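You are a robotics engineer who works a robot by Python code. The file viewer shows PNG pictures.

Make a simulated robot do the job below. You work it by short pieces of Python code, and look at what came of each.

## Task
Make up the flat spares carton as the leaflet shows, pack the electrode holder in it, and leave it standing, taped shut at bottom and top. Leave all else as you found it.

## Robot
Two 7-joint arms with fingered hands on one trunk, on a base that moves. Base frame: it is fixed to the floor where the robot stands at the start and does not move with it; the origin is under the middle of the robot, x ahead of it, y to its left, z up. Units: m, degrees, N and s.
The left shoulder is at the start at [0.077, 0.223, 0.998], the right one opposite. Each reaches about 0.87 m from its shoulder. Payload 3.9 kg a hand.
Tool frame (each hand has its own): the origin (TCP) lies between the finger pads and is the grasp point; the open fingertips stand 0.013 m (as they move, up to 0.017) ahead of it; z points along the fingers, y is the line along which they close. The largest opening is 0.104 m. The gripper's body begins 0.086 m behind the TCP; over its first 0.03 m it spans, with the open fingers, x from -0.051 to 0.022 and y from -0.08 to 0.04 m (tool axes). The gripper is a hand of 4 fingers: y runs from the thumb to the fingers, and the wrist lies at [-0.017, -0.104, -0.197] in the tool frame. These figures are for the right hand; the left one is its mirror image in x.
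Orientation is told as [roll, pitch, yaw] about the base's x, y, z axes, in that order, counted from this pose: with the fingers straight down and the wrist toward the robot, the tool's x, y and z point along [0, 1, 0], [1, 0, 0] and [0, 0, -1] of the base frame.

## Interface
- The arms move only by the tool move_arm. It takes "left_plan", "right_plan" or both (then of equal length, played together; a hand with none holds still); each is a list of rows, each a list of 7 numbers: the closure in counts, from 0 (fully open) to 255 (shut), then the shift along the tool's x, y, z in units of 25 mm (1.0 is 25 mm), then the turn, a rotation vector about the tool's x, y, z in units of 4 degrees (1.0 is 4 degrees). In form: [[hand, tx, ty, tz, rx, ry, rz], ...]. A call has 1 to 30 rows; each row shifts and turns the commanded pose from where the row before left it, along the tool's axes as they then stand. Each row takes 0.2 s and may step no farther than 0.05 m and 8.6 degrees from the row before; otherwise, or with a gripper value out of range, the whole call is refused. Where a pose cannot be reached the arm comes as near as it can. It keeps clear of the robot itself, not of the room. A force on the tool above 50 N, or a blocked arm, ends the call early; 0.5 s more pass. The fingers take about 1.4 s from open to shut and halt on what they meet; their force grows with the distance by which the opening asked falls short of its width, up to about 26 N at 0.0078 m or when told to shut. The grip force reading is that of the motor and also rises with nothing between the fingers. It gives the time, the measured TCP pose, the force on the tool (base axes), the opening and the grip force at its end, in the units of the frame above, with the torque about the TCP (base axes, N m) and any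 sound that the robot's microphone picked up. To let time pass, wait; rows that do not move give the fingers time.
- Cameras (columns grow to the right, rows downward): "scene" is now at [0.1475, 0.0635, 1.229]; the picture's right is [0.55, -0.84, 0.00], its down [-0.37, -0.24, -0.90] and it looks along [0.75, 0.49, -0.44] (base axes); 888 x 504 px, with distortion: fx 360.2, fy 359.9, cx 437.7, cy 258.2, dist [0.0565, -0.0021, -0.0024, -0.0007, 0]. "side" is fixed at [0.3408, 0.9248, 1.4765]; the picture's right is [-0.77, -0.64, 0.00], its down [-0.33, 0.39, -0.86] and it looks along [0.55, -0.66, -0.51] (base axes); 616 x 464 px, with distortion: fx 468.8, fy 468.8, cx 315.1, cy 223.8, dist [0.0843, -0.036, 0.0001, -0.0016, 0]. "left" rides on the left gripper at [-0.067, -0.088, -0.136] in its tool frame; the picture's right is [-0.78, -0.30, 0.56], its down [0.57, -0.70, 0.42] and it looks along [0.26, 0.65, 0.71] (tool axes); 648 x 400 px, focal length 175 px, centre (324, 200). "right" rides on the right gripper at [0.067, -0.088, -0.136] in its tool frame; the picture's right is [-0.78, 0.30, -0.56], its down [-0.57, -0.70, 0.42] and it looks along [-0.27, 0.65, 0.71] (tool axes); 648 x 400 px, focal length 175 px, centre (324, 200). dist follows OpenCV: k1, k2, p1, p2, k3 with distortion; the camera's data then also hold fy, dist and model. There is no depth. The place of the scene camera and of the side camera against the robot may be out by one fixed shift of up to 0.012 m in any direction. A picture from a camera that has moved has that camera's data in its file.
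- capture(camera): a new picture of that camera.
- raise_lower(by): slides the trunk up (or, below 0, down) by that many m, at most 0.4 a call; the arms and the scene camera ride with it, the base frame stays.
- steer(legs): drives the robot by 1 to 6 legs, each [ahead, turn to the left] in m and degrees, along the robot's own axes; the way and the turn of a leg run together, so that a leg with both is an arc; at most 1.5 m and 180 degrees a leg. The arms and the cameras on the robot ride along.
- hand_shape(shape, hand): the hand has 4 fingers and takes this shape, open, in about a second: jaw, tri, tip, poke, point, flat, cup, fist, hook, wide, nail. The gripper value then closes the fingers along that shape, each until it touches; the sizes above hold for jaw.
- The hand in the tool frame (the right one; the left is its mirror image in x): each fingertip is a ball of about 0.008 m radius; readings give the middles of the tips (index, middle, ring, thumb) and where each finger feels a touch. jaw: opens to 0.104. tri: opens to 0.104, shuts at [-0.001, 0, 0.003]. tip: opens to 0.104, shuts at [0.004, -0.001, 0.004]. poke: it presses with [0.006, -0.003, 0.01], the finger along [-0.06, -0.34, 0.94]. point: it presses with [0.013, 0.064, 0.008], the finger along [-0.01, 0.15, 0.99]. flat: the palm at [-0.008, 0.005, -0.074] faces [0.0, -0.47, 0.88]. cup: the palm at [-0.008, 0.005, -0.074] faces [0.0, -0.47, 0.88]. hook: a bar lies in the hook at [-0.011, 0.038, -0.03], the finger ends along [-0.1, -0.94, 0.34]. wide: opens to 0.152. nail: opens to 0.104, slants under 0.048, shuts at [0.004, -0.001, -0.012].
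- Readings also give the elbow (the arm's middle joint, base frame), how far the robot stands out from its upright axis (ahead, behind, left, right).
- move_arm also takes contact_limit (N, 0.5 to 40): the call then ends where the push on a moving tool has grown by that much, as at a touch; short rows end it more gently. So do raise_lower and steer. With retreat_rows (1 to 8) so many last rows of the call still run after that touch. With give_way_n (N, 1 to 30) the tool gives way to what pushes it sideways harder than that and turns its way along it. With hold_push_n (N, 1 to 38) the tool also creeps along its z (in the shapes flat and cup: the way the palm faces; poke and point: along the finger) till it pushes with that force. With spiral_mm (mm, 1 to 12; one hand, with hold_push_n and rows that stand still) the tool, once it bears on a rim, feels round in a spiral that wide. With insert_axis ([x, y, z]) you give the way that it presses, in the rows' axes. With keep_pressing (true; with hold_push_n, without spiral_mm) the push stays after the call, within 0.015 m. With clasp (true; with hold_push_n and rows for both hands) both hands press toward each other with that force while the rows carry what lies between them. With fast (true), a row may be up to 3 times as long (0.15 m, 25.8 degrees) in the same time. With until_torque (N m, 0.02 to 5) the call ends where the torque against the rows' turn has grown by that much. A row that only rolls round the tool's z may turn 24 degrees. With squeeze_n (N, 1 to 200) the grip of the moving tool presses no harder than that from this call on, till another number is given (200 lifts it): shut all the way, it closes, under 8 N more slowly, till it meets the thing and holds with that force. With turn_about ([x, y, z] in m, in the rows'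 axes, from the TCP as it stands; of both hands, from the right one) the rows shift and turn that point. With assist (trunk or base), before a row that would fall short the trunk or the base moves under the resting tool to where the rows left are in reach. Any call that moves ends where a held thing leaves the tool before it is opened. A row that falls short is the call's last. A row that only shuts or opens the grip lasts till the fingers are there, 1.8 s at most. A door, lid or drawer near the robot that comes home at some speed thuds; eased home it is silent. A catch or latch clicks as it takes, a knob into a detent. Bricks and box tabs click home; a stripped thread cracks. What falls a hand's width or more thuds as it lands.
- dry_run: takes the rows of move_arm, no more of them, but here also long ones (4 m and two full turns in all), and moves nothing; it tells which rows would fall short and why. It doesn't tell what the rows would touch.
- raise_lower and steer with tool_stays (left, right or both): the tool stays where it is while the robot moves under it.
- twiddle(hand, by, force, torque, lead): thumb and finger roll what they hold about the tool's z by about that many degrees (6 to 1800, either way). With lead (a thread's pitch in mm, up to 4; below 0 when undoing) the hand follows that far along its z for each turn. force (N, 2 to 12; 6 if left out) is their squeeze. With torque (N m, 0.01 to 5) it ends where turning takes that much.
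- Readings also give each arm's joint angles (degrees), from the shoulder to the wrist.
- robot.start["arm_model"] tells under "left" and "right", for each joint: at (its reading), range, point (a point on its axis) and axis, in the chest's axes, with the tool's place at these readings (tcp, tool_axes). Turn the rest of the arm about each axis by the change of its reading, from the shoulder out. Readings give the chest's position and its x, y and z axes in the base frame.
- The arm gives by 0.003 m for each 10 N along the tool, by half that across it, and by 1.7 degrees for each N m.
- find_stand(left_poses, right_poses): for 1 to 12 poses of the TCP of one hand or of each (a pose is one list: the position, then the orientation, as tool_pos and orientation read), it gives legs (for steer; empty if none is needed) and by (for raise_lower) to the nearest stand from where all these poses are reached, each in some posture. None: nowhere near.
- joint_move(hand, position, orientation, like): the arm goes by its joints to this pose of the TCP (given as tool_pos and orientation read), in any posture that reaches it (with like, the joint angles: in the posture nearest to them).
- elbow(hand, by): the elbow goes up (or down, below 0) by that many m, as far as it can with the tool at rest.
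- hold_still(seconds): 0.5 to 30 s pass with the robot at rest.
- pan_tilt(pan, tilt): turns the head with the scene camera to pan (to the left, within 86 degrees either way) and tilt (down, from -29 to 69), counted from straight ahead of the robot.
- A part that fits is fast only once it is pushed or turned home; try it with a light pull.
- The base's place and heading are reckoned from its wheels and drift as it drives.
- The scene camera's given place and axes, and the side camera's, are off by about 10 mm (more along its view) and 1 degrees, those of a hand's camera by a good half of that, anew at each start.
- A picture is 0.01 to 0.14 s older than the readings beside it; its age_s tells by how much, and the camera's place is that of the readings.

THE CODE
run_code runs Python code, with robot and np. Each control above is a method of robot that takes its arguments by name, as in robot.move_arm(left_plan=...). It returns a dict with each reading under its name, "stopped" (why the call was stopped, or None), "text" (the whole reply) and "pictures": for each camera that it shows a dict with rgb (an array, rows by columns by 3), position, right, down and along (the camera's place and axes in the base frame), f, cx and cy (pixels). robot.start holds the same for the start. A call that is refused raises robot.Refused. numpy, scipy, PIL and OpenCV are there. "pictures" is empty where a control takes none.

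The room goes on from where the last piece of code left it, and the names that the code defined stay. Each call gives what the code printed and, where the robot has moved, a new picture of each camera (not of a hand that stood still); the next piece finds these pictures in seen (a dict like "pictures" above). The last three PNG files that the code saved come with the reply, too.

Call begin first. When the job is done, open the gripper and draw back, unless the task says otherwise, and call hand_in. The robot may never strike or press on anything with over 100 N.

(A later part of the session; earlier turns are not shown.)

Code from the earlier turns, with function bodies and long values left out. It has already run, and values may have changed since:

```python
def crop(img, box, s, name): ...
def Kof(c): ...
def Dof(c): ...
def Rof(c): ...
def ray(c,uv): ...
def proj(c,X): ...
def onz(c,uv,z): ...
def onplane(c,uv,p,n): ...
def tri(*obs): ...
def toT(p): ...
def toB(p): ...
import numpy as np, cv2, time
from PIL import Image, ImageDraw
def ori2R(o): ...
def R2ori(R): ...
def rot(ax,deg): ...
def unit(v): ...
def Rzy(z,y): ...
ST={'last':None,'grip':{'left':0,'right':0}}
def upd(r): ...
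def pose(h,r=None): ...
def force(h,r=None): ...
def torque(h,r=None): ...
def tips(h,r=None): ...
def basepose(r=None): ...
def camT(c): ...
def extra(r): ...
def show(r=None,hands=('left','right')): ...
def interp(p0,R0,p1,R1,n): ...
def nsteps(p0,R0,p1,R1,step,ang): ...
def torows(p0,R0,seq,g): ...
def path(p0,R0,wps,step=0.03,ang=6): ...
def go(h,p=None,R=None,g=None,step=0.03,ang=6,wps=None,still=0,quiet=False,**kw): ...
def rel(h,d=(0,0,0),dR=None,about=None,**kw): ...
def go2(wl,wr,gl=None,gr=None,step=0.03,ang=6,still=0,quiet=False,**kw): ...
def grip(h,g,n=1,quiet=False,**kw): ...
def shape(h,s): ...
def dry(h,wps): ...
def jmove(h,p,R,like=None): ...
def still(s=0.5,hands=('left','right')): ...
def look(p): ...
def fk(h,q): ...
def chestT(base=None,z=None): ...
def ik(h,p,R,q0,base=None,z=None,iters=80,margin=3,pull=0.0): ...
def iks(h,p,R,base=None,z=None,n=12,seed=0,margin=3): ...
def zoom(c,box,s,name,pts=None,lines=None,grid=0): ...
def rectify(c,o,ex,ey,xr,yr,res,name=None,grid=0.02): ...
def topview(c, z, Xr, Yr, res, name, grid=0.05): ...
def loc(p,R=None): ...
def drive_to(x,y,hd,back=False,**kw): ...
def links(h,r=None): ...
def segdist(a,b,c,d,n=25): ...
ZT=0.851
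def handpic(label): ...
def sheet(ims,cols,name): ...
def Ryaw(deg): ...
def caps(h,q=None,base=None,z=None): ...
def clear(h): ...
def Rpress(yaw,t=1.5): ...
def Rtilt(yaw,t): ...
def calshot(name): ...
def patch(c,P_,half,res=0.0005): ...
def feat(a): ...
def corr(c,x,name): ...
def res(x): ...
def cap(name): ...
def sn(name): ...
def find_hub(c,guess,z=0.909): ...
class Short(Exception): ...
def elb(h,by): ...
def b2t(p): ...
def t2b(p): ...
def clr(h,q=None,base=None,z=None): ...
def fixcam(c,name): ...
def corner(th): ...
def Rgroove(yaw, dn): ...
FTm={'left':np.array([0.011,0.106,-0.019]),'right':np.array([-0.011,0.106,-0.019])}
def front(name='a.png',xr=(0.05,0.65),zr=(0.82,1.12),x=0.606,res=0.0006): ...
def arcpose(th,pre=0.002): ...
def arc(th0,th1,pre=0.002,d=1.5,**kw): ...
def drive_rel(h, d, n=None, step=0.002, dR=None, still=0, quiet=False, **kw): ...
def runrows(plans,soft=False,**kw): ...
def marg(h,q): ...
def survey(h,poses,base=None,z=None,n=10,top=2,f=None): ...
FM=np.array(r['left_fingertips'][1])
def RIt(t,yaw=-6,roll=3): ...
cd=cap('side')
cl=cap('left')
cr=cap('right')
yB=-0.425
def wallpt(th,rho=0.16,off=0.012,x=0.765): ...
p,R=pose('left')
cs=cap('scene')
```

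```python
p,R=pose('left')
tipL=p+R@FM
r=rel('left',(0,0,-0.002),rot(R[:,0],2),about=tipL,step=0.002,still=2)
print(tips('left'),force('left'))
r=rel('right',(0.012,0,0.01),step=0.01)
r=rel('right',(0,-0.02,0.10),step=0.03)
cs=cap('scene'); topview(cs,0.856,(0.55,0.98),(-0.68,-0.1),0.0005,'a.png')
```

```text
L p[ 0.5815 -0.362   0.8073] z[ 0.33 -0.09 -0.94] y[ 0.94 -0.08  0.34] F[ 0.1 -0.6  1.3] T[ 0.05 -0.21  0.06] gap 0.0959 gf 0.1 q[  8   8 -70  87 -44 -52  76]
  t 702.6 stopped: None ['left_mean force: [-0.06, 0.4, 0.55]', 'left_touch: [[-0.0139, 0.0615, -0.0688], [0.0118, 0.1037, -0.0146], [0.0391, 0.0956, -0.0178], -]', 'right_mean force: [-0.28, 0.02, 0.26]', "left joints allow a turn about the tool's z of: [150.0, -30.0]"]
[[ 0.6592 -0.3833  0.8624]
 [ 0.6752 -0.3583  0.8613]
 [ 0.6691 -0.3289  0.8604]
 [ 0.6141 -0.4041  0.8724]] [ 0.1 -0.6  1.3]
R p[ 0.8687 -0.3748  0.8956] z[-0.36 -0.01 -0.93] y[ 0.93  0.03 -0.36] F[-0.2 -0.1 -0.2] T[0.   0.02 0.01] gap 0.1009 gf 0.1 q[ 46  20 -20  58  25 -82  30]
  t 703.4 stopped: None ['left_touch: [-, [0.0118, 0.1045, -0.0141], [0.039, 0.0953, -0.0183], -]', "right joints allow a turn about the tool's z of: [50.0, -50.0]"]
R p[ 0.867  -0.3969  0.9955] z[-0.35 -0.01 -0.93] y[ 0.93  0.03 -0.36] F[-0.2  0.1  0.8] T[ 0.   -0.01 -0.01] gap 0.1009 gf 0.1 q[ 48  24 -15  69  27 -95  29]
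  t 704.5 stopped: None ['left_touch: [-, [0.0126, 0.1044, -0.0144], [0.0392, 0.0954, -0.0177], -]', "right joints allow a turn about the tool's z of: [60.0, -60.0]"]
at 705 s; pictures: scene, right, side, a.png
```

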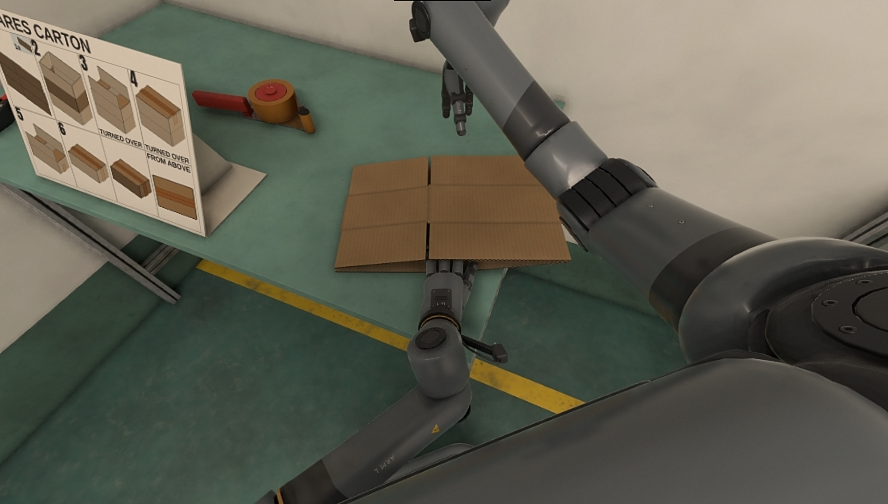

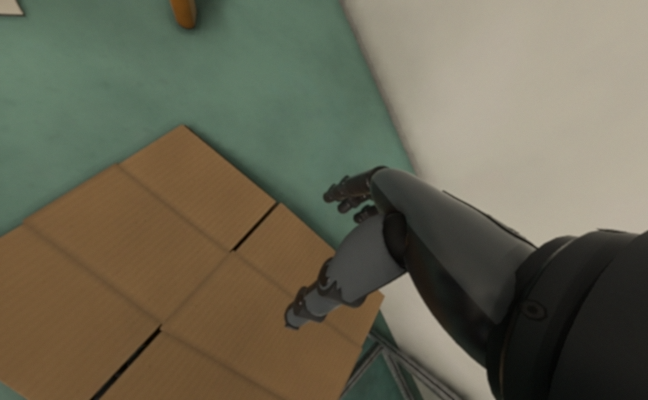

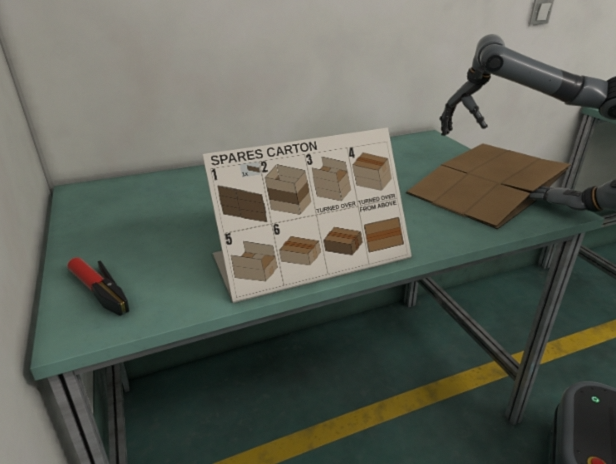

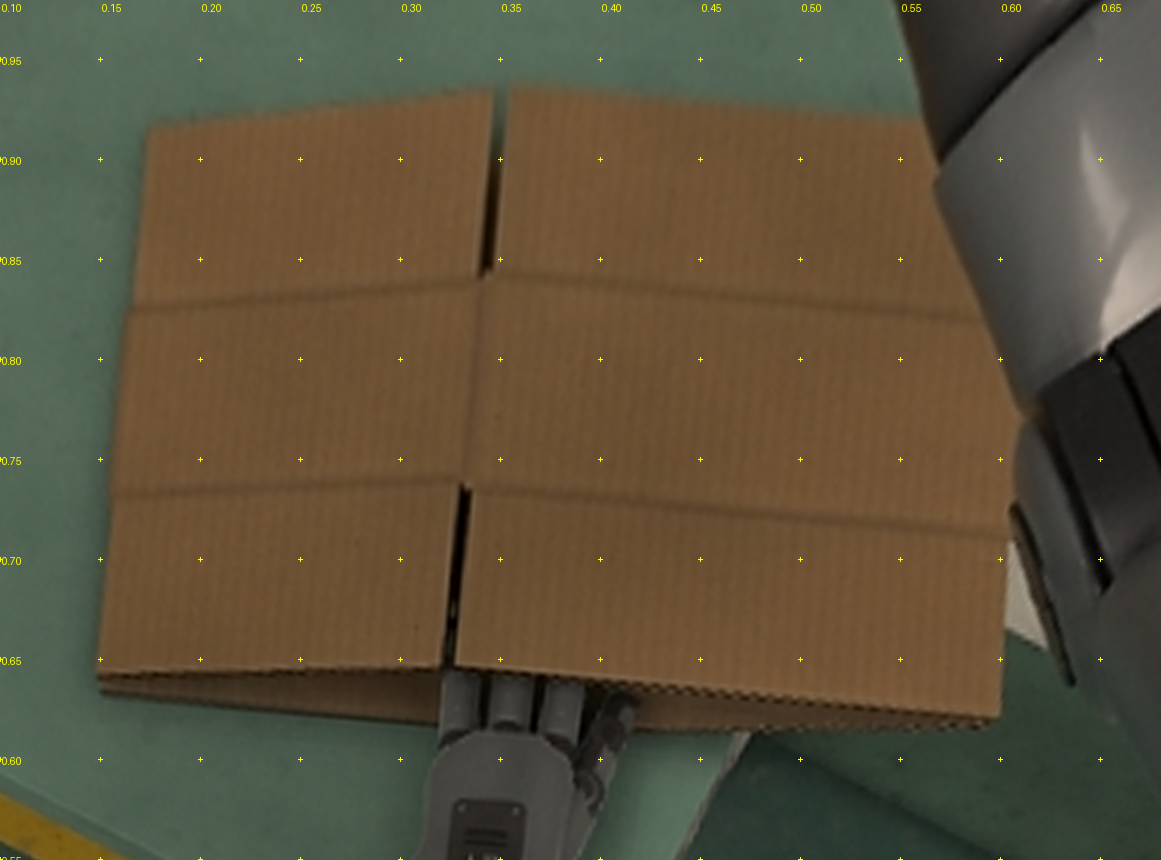

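```python
r=upd(robot.move_arm(left_plan=[[0,0,0,0,0,0,0]]*6,hold_push_n=6,keep_pressing=True)); show(r,('left',)); print(tips('left'))
CO=np.array([0.632,-0.149,ZT]); CYAW=-5.3
def cfr(s,u,z=0):
    a=np.radians(CYAW); return CO+s*np.array([np.cos(a),np.sin(a),0])+u*np.array([np.sin(a),-np.cos(a),0])+[0,0,z]
def wallpt(th,rho=0.16,off=0.012,s=0.145):
    t=np.radians(th); return cfr(s,0.259+rho*np.cos(t)+off*np.sin(t),0.002+rho*np.sin(t)-off*np.cos(t))
RW=Rtilt(70,0)
p0=cfr(0.145,0.50,0.03)-RW@FTm['right']
print(p0,survey('right',[(p0,RW)]+[(wallpt(th)-RW@FTm['right'],RW) for th in (0,20,45,70,90,115)],n=10,top=4))
shape('right','flat')
print(dry('right',[(np.array([0.76,-0.62,1.0]),Rtilt(35,10)),(p0+[0,0,0.05],RW),(p0,RW)]))
```

```text
L p[ 0.5813 -0.3627  0.8043] z[ 0.34 -0.09 -0.94] y[ 0.93 -0.08  0.35] F[1.8 0.3 5.3] T[ 0.   -0.44  0.06] gap 0.0 gf 0.1 q[  7   8 -71  86 -45 -51  77]
  t 706.2 stopped: None ['left_mean force: [0.17, 0.75, 3.5]', 'left_still pressing with: 6', 'left_touch: [-, [0.0123, 0.1033, -0.0145], [0.039, 0.0953, -0.0201], -]', 'right_mean force: [-0.02, -0.13, -0.15]', "left joints allow a turn about the tool's z of: [150.0, -30.0]"]
[[ 0.6605 -0.3856  0.861 ]
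 [ 0.6744 -0.3589  0.8593]
 [ 0.6668 -0.3293  0.8599]
 [ 0.6132 -0.4048  0.8697]]
[ 0.6836 -0.7561  0.862 ] [(46, [4, 81, -39, 57, -35, 63, 69], [29, 85, -44, 96, -64, 47, 126], 0.44, 0.088), (24, [-1, 49, 21, 76, 82, -89, -80], [9, 42, 1, 115, 69, -86, -31], 0.44, 0.088), (15, [2, 43, 28, 75, 73, -95, -81], [11, 30, 6, 115, 60, -95, -36], 0.44, 0.088), (6, [7, 37, 34, 75, 64, -100, -84], [14, 18, 12, 114, 50, -104, -42], 0.44, 0.088)]
every row is in reach
right fingertips at the last pose, as now bent (base frame): [[0.702, -0.661, 0.886], [0.73, -0.664, 0.878], [0.754, -0.678, 0.885], [0.657, -0.69, 0.908]]
at 707 s; pictures: scene, right, left, side
```

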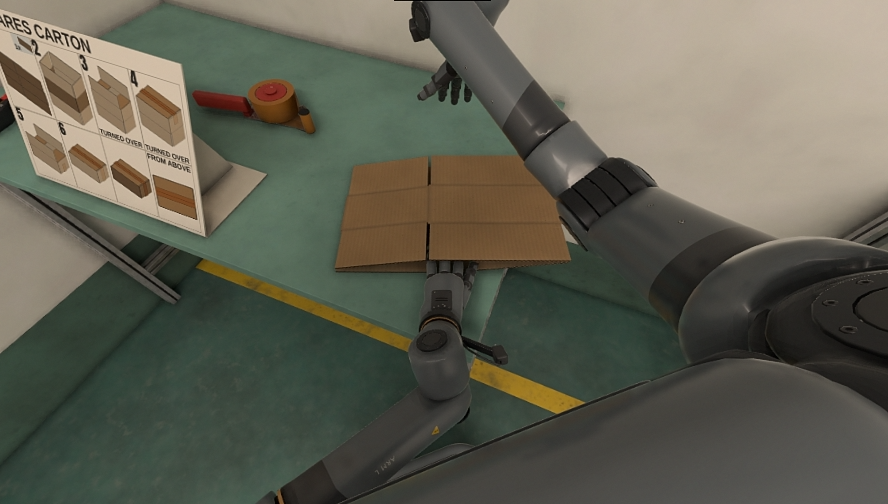

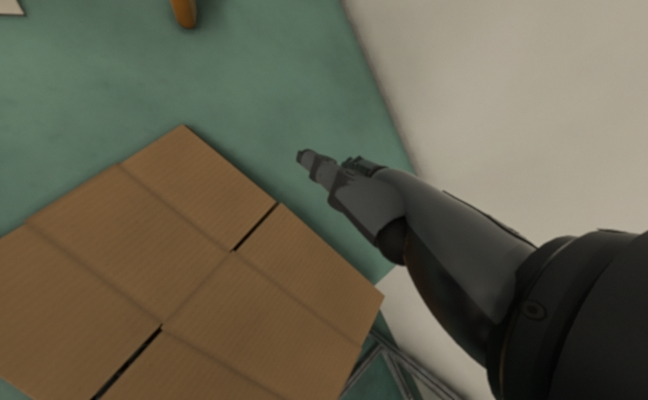

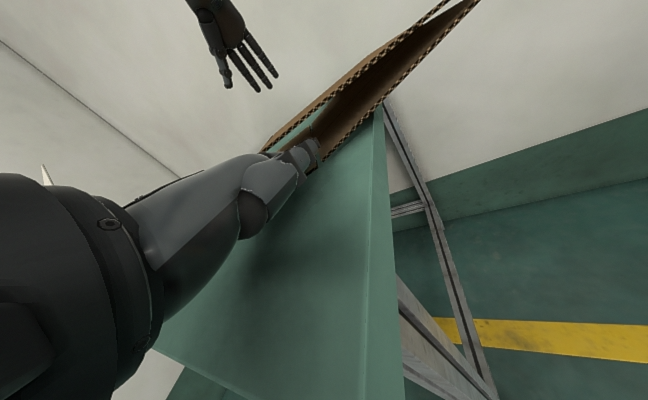

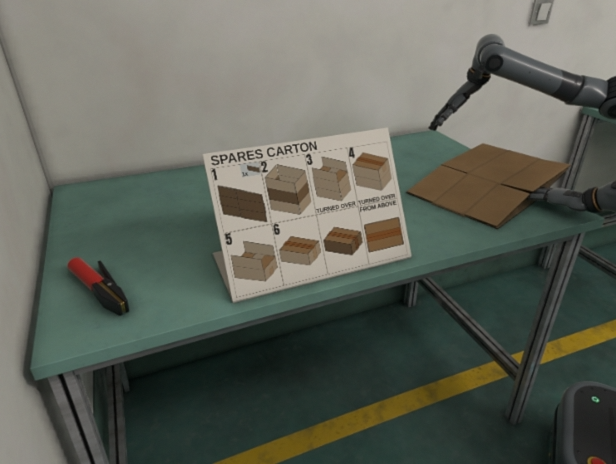

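```python
r=go('right',wps=[(np.array([0.76,-0.62,1.0]),Rtilt(35,10)),(p0+[0,0,0.05],RW),(cfr(0.145,0.47,-0.002)-RW@FTm['right'],RW)])
print(tips('right'))
cs=cap('scene'); cl=cap('left')
zoom(cs,(330,130,680,400),3,'a.png',pts=[wallpt(8),cfr(0.145,0.435,0.027)])
```

```text
R p[ 0.6865 -0.7279  0.8296] z[-0.  0. -1.] y[0.34 0.94 0.  ] F[-0.1  0.4  0.7] T[-0.02  0.   -0.02] gap 0.096 gf 0.0 q[  1  41  23  76  73 -89 -80]
  t 711.4 stopped: None ['left_still pressing with: 6', 'left_touch: [-, [0.0113, 0.1037, -0.0139], [0.0387, 0.0942, -0.0189], -]', "right joints allow a turn about the tool's z of: [270.0, -110.0]"]
[[ 0.7023 -0.6322  0.8546]
 [ 0.7321 -0.6333  0.8484]
 [ 0.756  -0.6501  0.8543]
 [ 0.6658 -0.662   0.8755]]
at 711 s; pictures: scene, right, side, a.png
```

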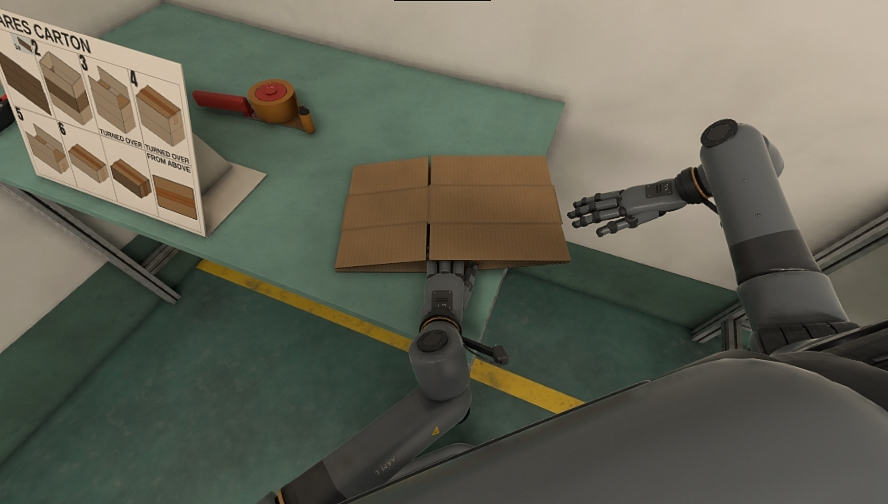

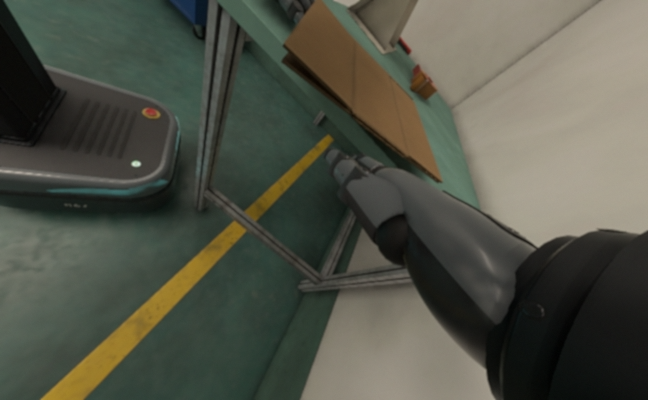

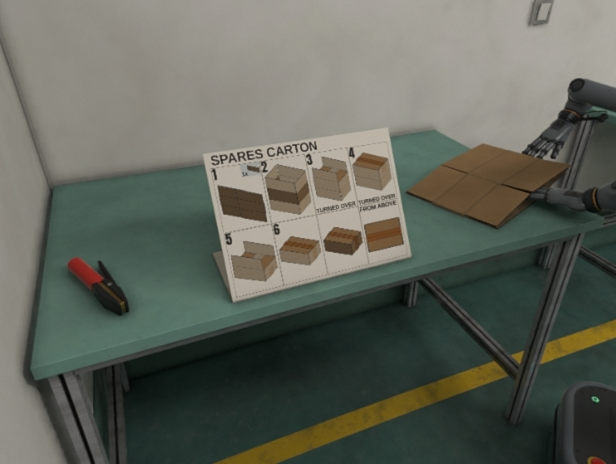

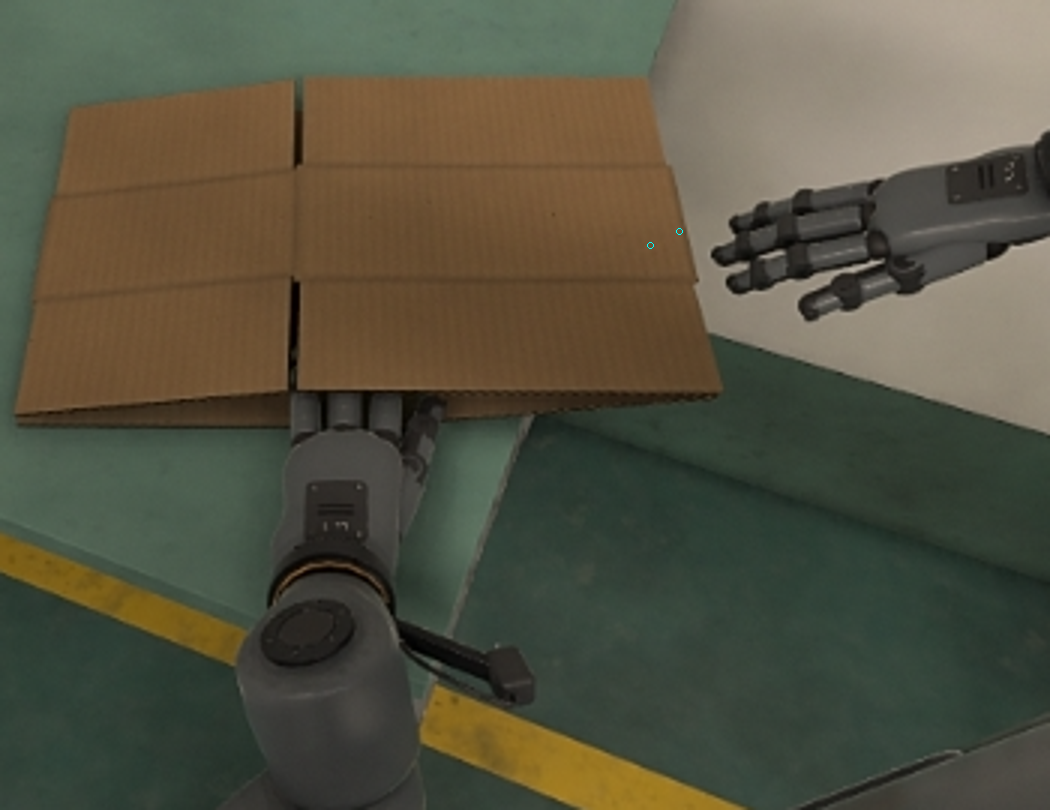

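```python
F_=FTm['right']
r=go('right',cfr(0.147,0.417,-0.005)-RW@F_,RW,step=0.015,contact_limit=4)
wps=[(wallpt(th,0.158,0.014,0.147)-RW@F_,RW) for th in (10,20,32)]
r=go('right',wps=wps,step=0.01,contact_limit=8)
print(tips('right'),force('left'))
cs=cap('scene'); zoom(cs,(330,100,680,400),3,'a.png')
```

```text
R p[ 0.6945 -0.6705  0.828 ] z[-0. -0. -1.] y[ 0.35  0.94 -0.  ] F[-0.6 -1.3 -0.1] T[ 0.    0.   -0.01] gap 0.096 gf 0.1 q[  0  37  19  85  70 -86 -73]
  t 714.1 stopped: None ['left_still pressing with: 6', 'left_touch: [-, [0.012, 0.1036, -0.0138], [0.0394, 0.0949, -0.0194], -]', "right joints allow a turn about the tool's z of: [270.0, -130.0]"]
R p[ 0.6942 -0.6598  0.9039] z[ 0.   -0.01 -1.  ] y[ 0.34  0.94 -0.01] F[-0.7 -1.  -2.2] T[-0.08  0.05 -0.07] gap 0.0 gf 0.1 q[ -1  39  22  96  73 -93 -64]
  t 717.8 stopped: None ['left_still pressing with: 6', 'left_touch: [-, [0.0122, 0.1047, -0.0137], [0.0381, 0.0945, -0.0191], -]', 'right_touch: [-, [-0.0103, 0.097, -0.0381], -, -]', "right joints allow a turn about the tool's z of: [280.0, -140.0]"]
[[ 0.7115 -0.5663  0.9247]
 [ 0.7406 -0.5641  0.9214]
 [ 0.7638 -0.5819  0.9281]
 [ 0.675  -0.5923  0.9508]] [-0.3  0.5  5.6]
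at 718 s; pictures: scene, right, side, a.png
```

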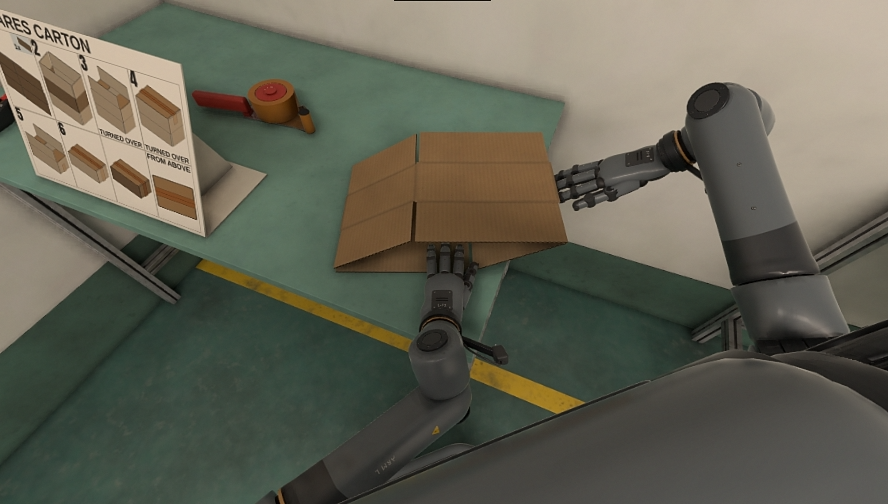

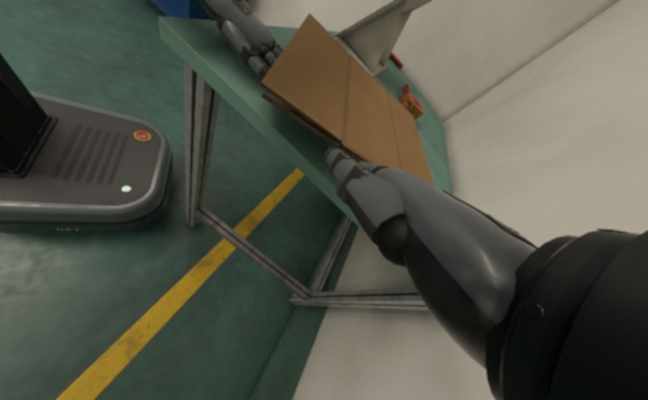

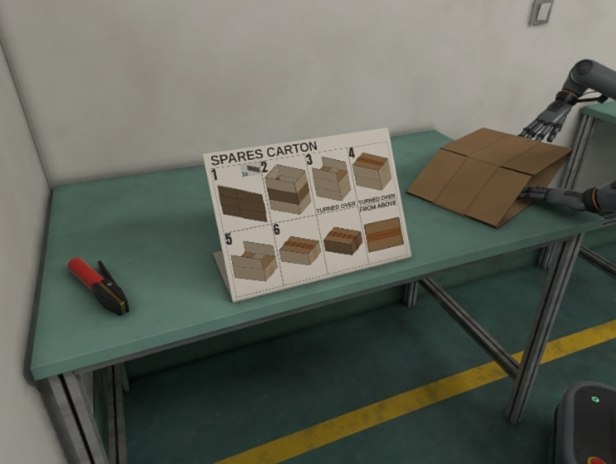

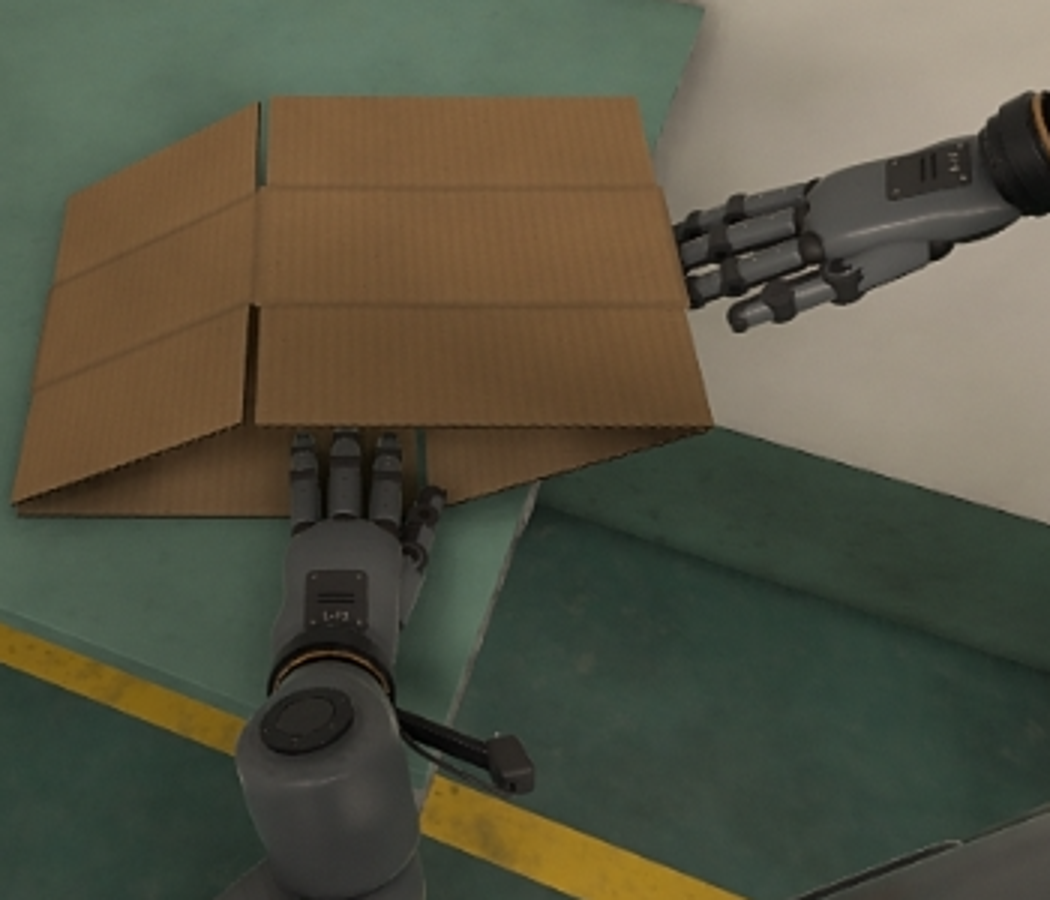

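```python
RL=RIt(-17,-6,3)
r=rel('left',(0,0,0.008),step=0.004)
cs=cap('scene'); zoom(cs,(330,100,680,400),3,'a.png')
r=go('left',wps=[(cfr(0.07,0.185,0.02)-RL@FM,RL),(cfr(0.125,0.18,0.02)-RL@FM,RL)],step=0.012,contact_limit=4)
print(tips('left'),force('right'))
cs=cap('scene'); zoom(cs,(330,100,680,400),3,'b.png')
```

```text
L p[ 0.5815 -0.3629  0.8107] z[ 0.33 -0.09 -0.94] y[ 0.94 -0.08  0.34] F[1.3 0.  2.8] T[ 0.04 -0.25  0.  ] gap 0.0 gf 0.1 q[  7   8 -70  88 -44 -52  76]
  t 718.7 stopped: None ['left_touch: [-, [0.0116, 0.1013, -0.0114], [0.0391, 0.0939, -0.0146], -]', 'right_touch: [-, [-0.0101, 0.0988, -0.04], -, -]', "left joints allow a turn about the tool's z of: [150.0, -30.0]"]
L p[ 0.6429 -0.3441  0.8191] z[ 0.28 -0.08 -0.96] y[ 0.95 -0.09  0.29] F[ 0.  -0.3  0.7] T[-0.01 -0.1  -0.02] gap 0.0 gf 0.1 q[ 15   5 -64  84 -31 -51  67]
  t 722.5 stopped: None ['left_touch: [-, [0.0108, 0.1039, -0.0132], -, -]', 'right_touch: [-, [-0.0076, 0.1098, -0.0251], -, -]', "left joints allow a turn about the tool's z of: [160.0, -20.0]"]
[[ 0.725  -0.3669  0.8704]
 [ 0.7389 -0.341   0.8682]
 [ 0.733  -0.3113  0.8682]
 [ 0.6785 -0.387   0.8821]] [-0.4  0.  -1.1]
at 723 s; pictures: scene, left, side, a.png, b.png
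```

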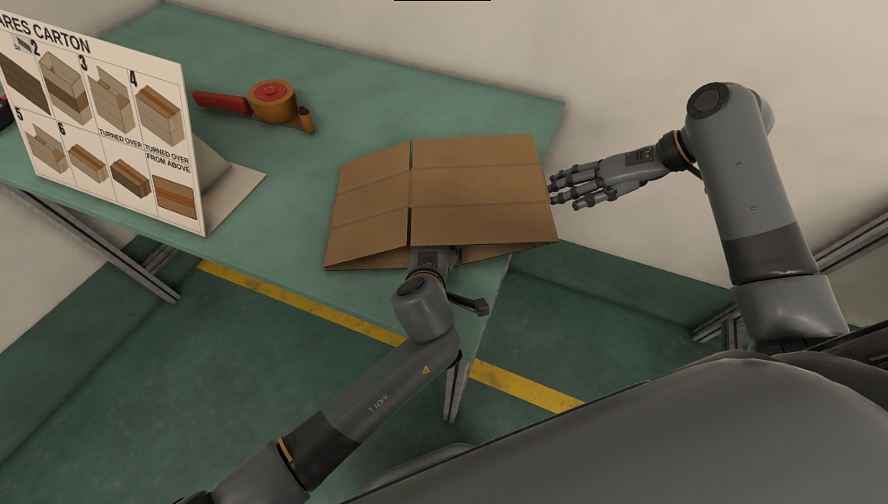

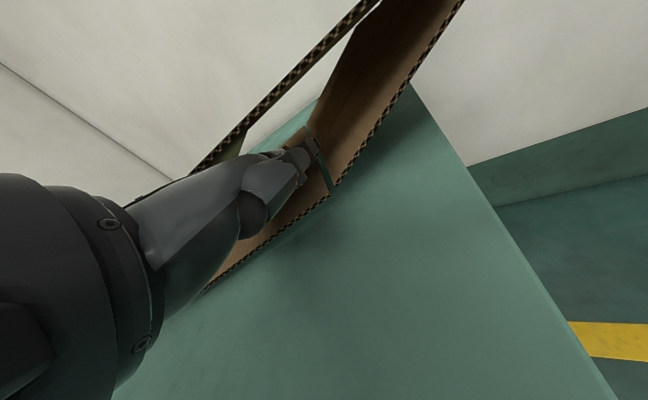

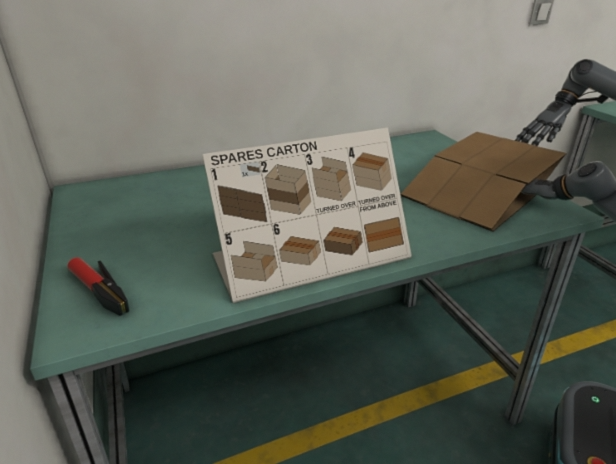

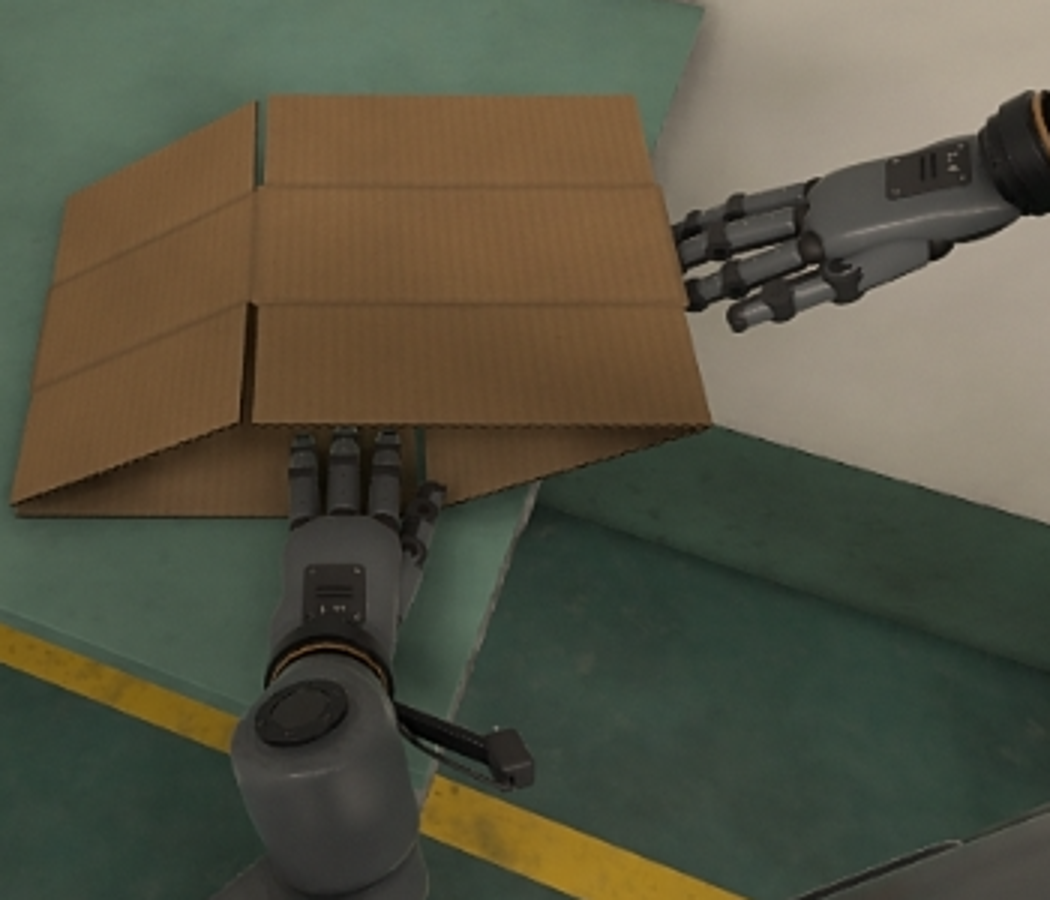

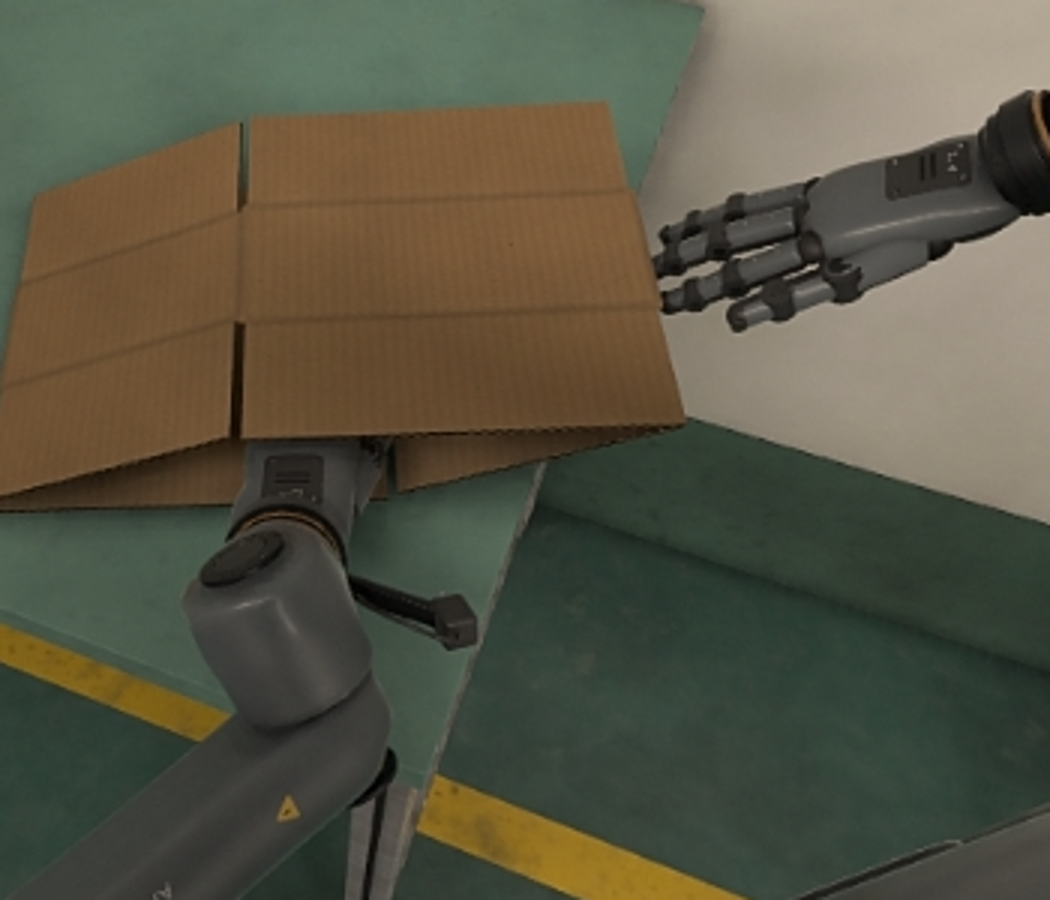

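```python
pl,Rl_=pose('left'); pr,Rr_=pose('right')
r=go2([(pl+[0,0,-0.009],Rl_),(pl+[0,0,-0.013],Rl_)],[(pr+[0,0.008,-0.002],Rr_),(pr+[0.002,0.022,-0.002],Rr_)],step=0.005)
r=upd(robot.move_arm(left_plan=[[0,0,0,0,0,0,0]]*6,hold_push_n=9,keep_pressing=True)); show(r); print(tips('left'),tips('right'))
cs=cap('scene'); zoom(cs,(300,100,650,400),3,'b.png'); topview(cs,0.854,(0.55,0.98),(-0.68,-0.08),0.0005,'a.png')
```

```text
L p[ 0.6436 -0.3445  0.8078] z[ 0.29 -0.08 -0.95] y[ 0.95 -0.08  0.3 ] F[0.3 1.4 4.5] T[ 0.07 -0.43  0.02] gap 0.0 gf 0.2 q[ 14   5 -64  81 -34 -49  69]
R p[ 0.6966 -0.6369  0.9047] z[-0. -0. -1.] y[ 0.34  0.94 -0.  ] F[ 1.  -2.1 -1.1] T[ 0.    0.05 -0.12] gap 0.0 gf 0.1 q[ -1  38  21  99  72 -92 -61]
  t 724.0 stopped: None ['left_touch: [-, [0.012, 0.1051, -0.0149], [0.0389, 0.0966, -0.0187], -]', 'right_touch: [-, [-0.0104, 0.0992, -0.0397], -, -]', "left joints allow a turn about the tool's z of: [160.0, -20.0]", "right joints allow a turn about the tool's z of: [280.0, -140.0]"]
L p[ 0.6427 -0.3457  0.8082] z[ 0.31 -0.08 -0.95] y[ 0.95 -0.08  0.31] F[1.3 1.7 8.7] T[ 0.08 -0.75  0.05] gap 0.0959 gf 0.0 q[ 14   5 -65  80 -35 -48  70]
R p[ 0.697  -0.6371  0.9046] z[ 0. -0. -1.] y[ 0.34  0.94 -0.  ] F[ 0.3 -1.  -1.4] T[-0.11  0.05 -0.04] gap 0.0 gf 0.0 q[ -1  38  21  98  71 -92 -61]
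  t 725.7 stopped: None ['left_mean force: [1.17, 0.99, 7.38]', 'left_still pressing with: 9', 'left_touch: [-, [0.0108, 0.1049, -0.0148], [0.0389, 0.0965, -0.0193], -]', 'right_mean force: [-0.03, -1.3, -0.62]', 'right_touch: [-, [-0.0106, 0.0996, -0.0385], -, -]', "left joints allow a turn about the tool's z of: [160.0, -20.0]"]
[[ 0.723  -0.3688  0.8622]
 [ 0.7391 -0.3427  0.86  ]
 [ 0.7322 -0.3133  0.8607]
 [ 0.6766 -0.3885  0.8722]] [[ 0.7134 -0.5455  0.9242]
 [ 0.7431 -0.5409  0.9234]
 [ 0.7665 -0.5591  0.9289]
 [ 0.6777 -0.5697  0.9516]]
at 726 s; pictures: scene, right, left, side, b.png, a.png
```

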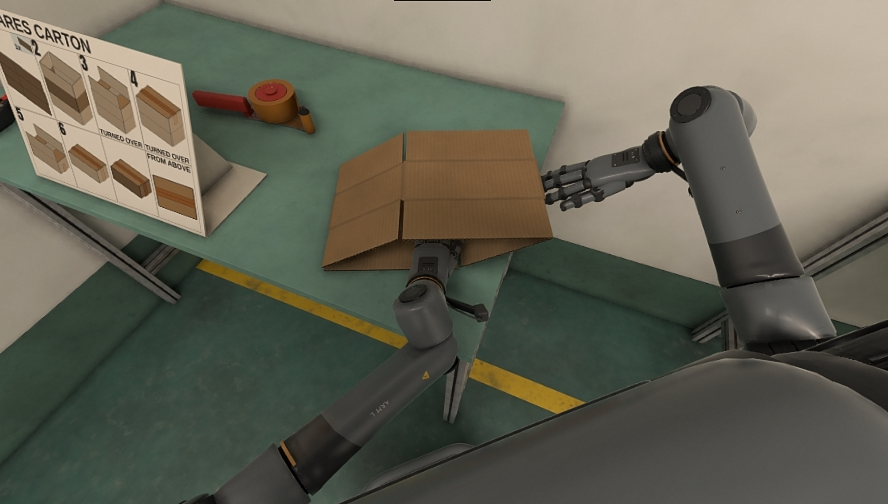

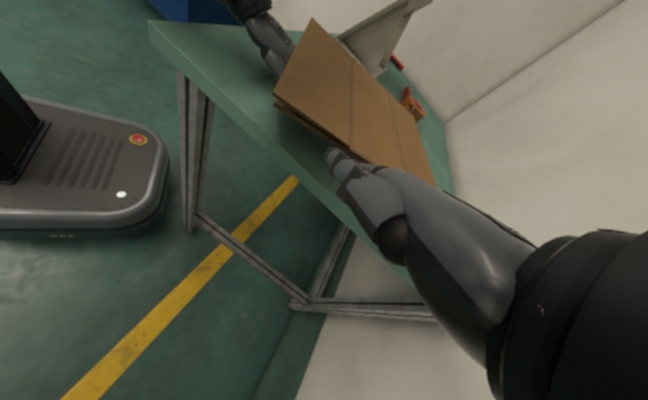

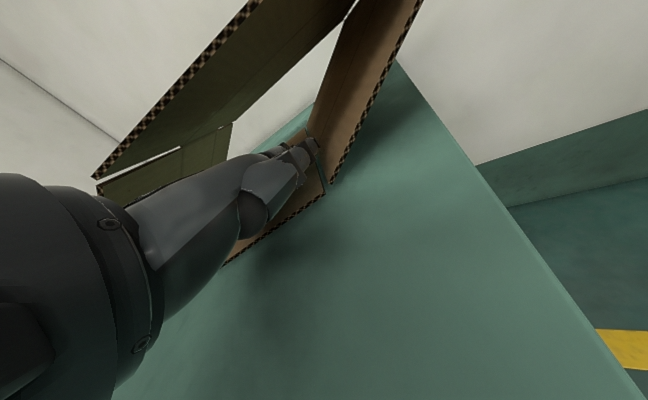

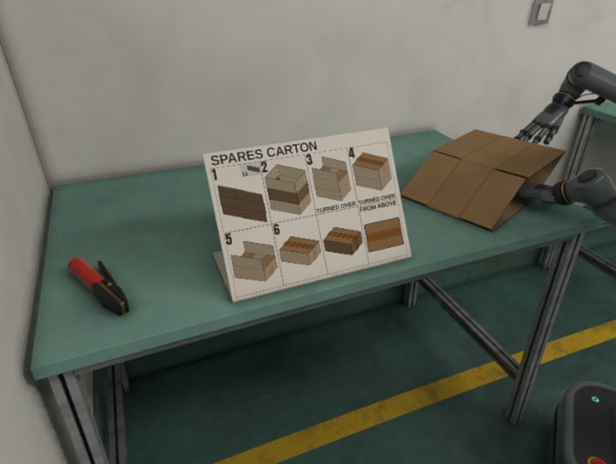

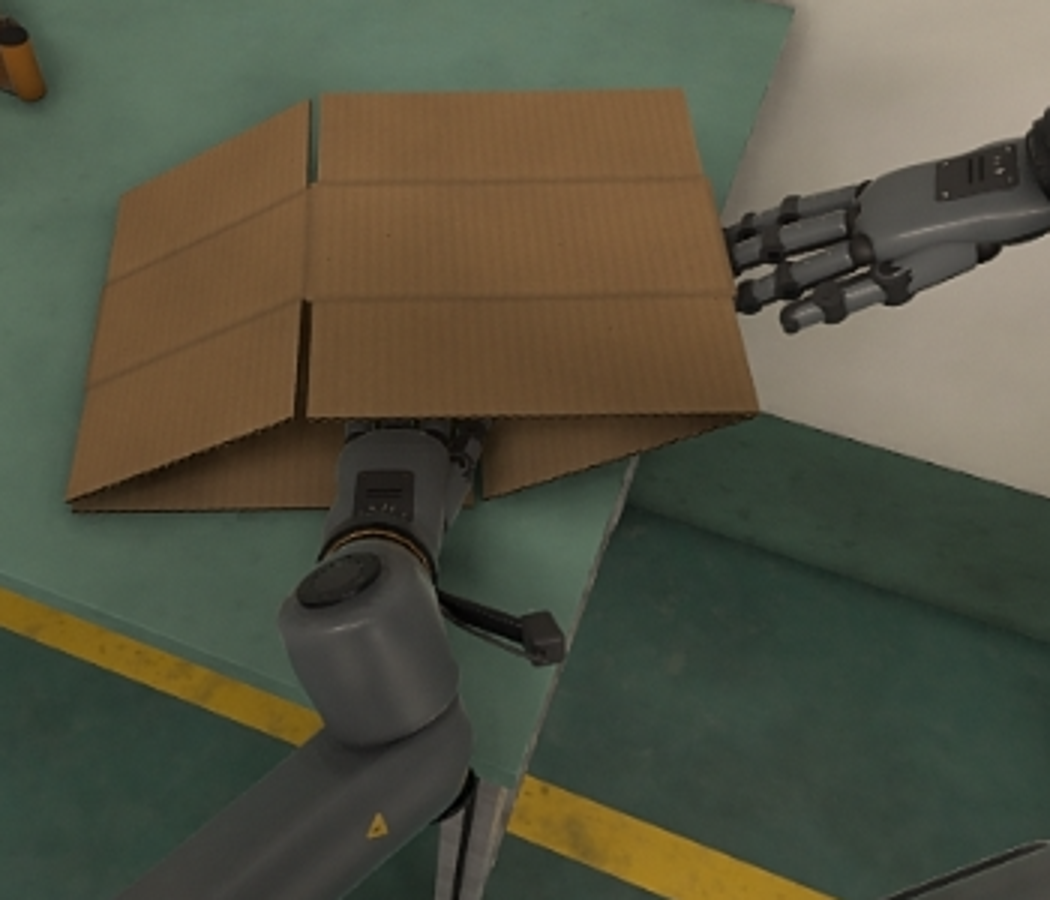

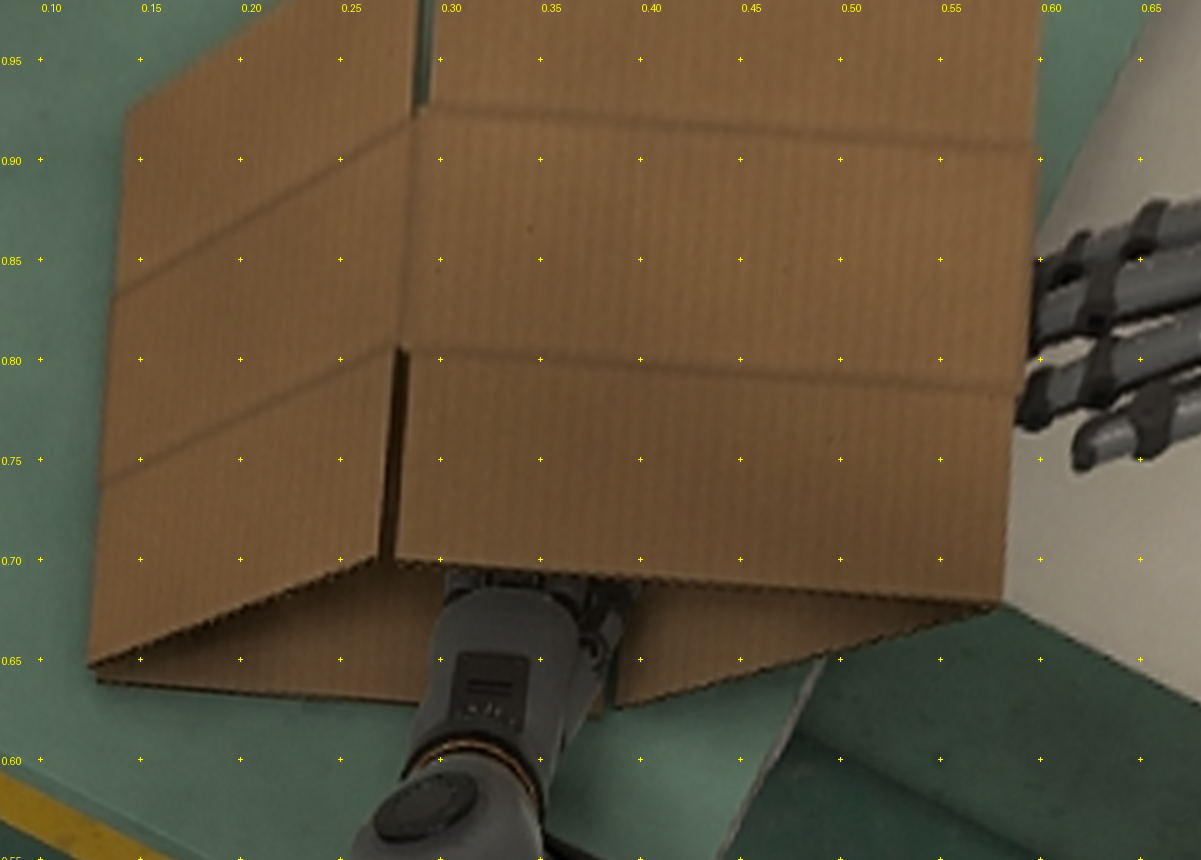

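```python
CO=np.array([0.638,-0.128,ZT]); CYAW=-4.0
wps=[(wallpt(th,0.158,0.014,0.137)-RW@F_,RW) for th in (40,50)]
r=go('right',wps=wps,step=0.01,contact_limit=8)
p,R=pose('left'); tipL=p+R@np.array(ST['last']['left_fingertips'][1])
Rn=rot('z',-24)@R
print(dry('left',[(tipL+[0.0,0.012,0]-Rn@R.T@(tipL-p),Rn)]))
r=go('left',tipL+[0.0,0.012,0.0005]-Rn@R.T@(tipL-p),Rn,step=0.006,ang=2)
print(tips('left'),tips('right'))
cs=cap('scene'); zoom(cs,(300,70,650,370),3,'b.png')
```

```text
R p[ 0.7004 -0.6043  0.9445] z[ 0.  0. -1.] y[0.34 0.94 0.  ] F[ 1.4 -1.2 -0.3] T[-0.01  0.06 -0.1 ] gap 0.096 gf 0.0 q[  1  38  20 105  72 -94 -53]
  t 728.4 stopped: None ['left_still pressing with: 9', 'left_touch: [-, [0.0101, 0.1041, -0.0144], [0.039, 0.0949, -0.0181], [-0.0496, 0.0579, -0.0379]]', 'right_touch: [-, [-0.0092, 0.1045, -0.0436], -, -]', "right joints allow a turn about the tool's z of: [270.0, -150.0]"]
every row is in reach
left fingertips at the last pose, as now bent (base frame): [[0.713, -0.348, 0.855], [0.737, -0.329, 0.851], [0.743, -0.3, 0.85], [0.664, -0.346, 0.867]]
L p[ 0.6478 -0.2956  0.8097] z[ 0.24 -0.2  -0.95] y[ 0.83 -0.47  0.31] F[-1.  -2.8  7.4] T[-0.08 -0.7  -0.22] gap 0.0959 gf 0.1 q[ 25  25 -69  91  -4 -29  49]
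  t 731.4 stopped: None ['left_touch: [-, [0.0121, 0.104, -0.0135], [0.0383, 0.095, -0.0174], -]', 'right_touch: [[0.0219, 0.0998, -0.0308], -, -, -]', "left joints allow a turn about the tool's z of: [190.0, -60.0]"]
[[ 0.7117 -0.3496  0.8635]
 [ 0.7357 -0.3307  0.8602]
 [ 0.7416 -0.3025  0.8602]
 [ 0.6614 -0.3471  0.8738]] [[ 0.7172 -0.5081  0.9697]
 [ 0.7448 -0.512   0.9593]
 [ 0.7698 -0.5262  0.9691]
 [ 0.6809 -0.5368  0.9915]]
at 731 s; pictures: scene, right, left, side, b.png
```

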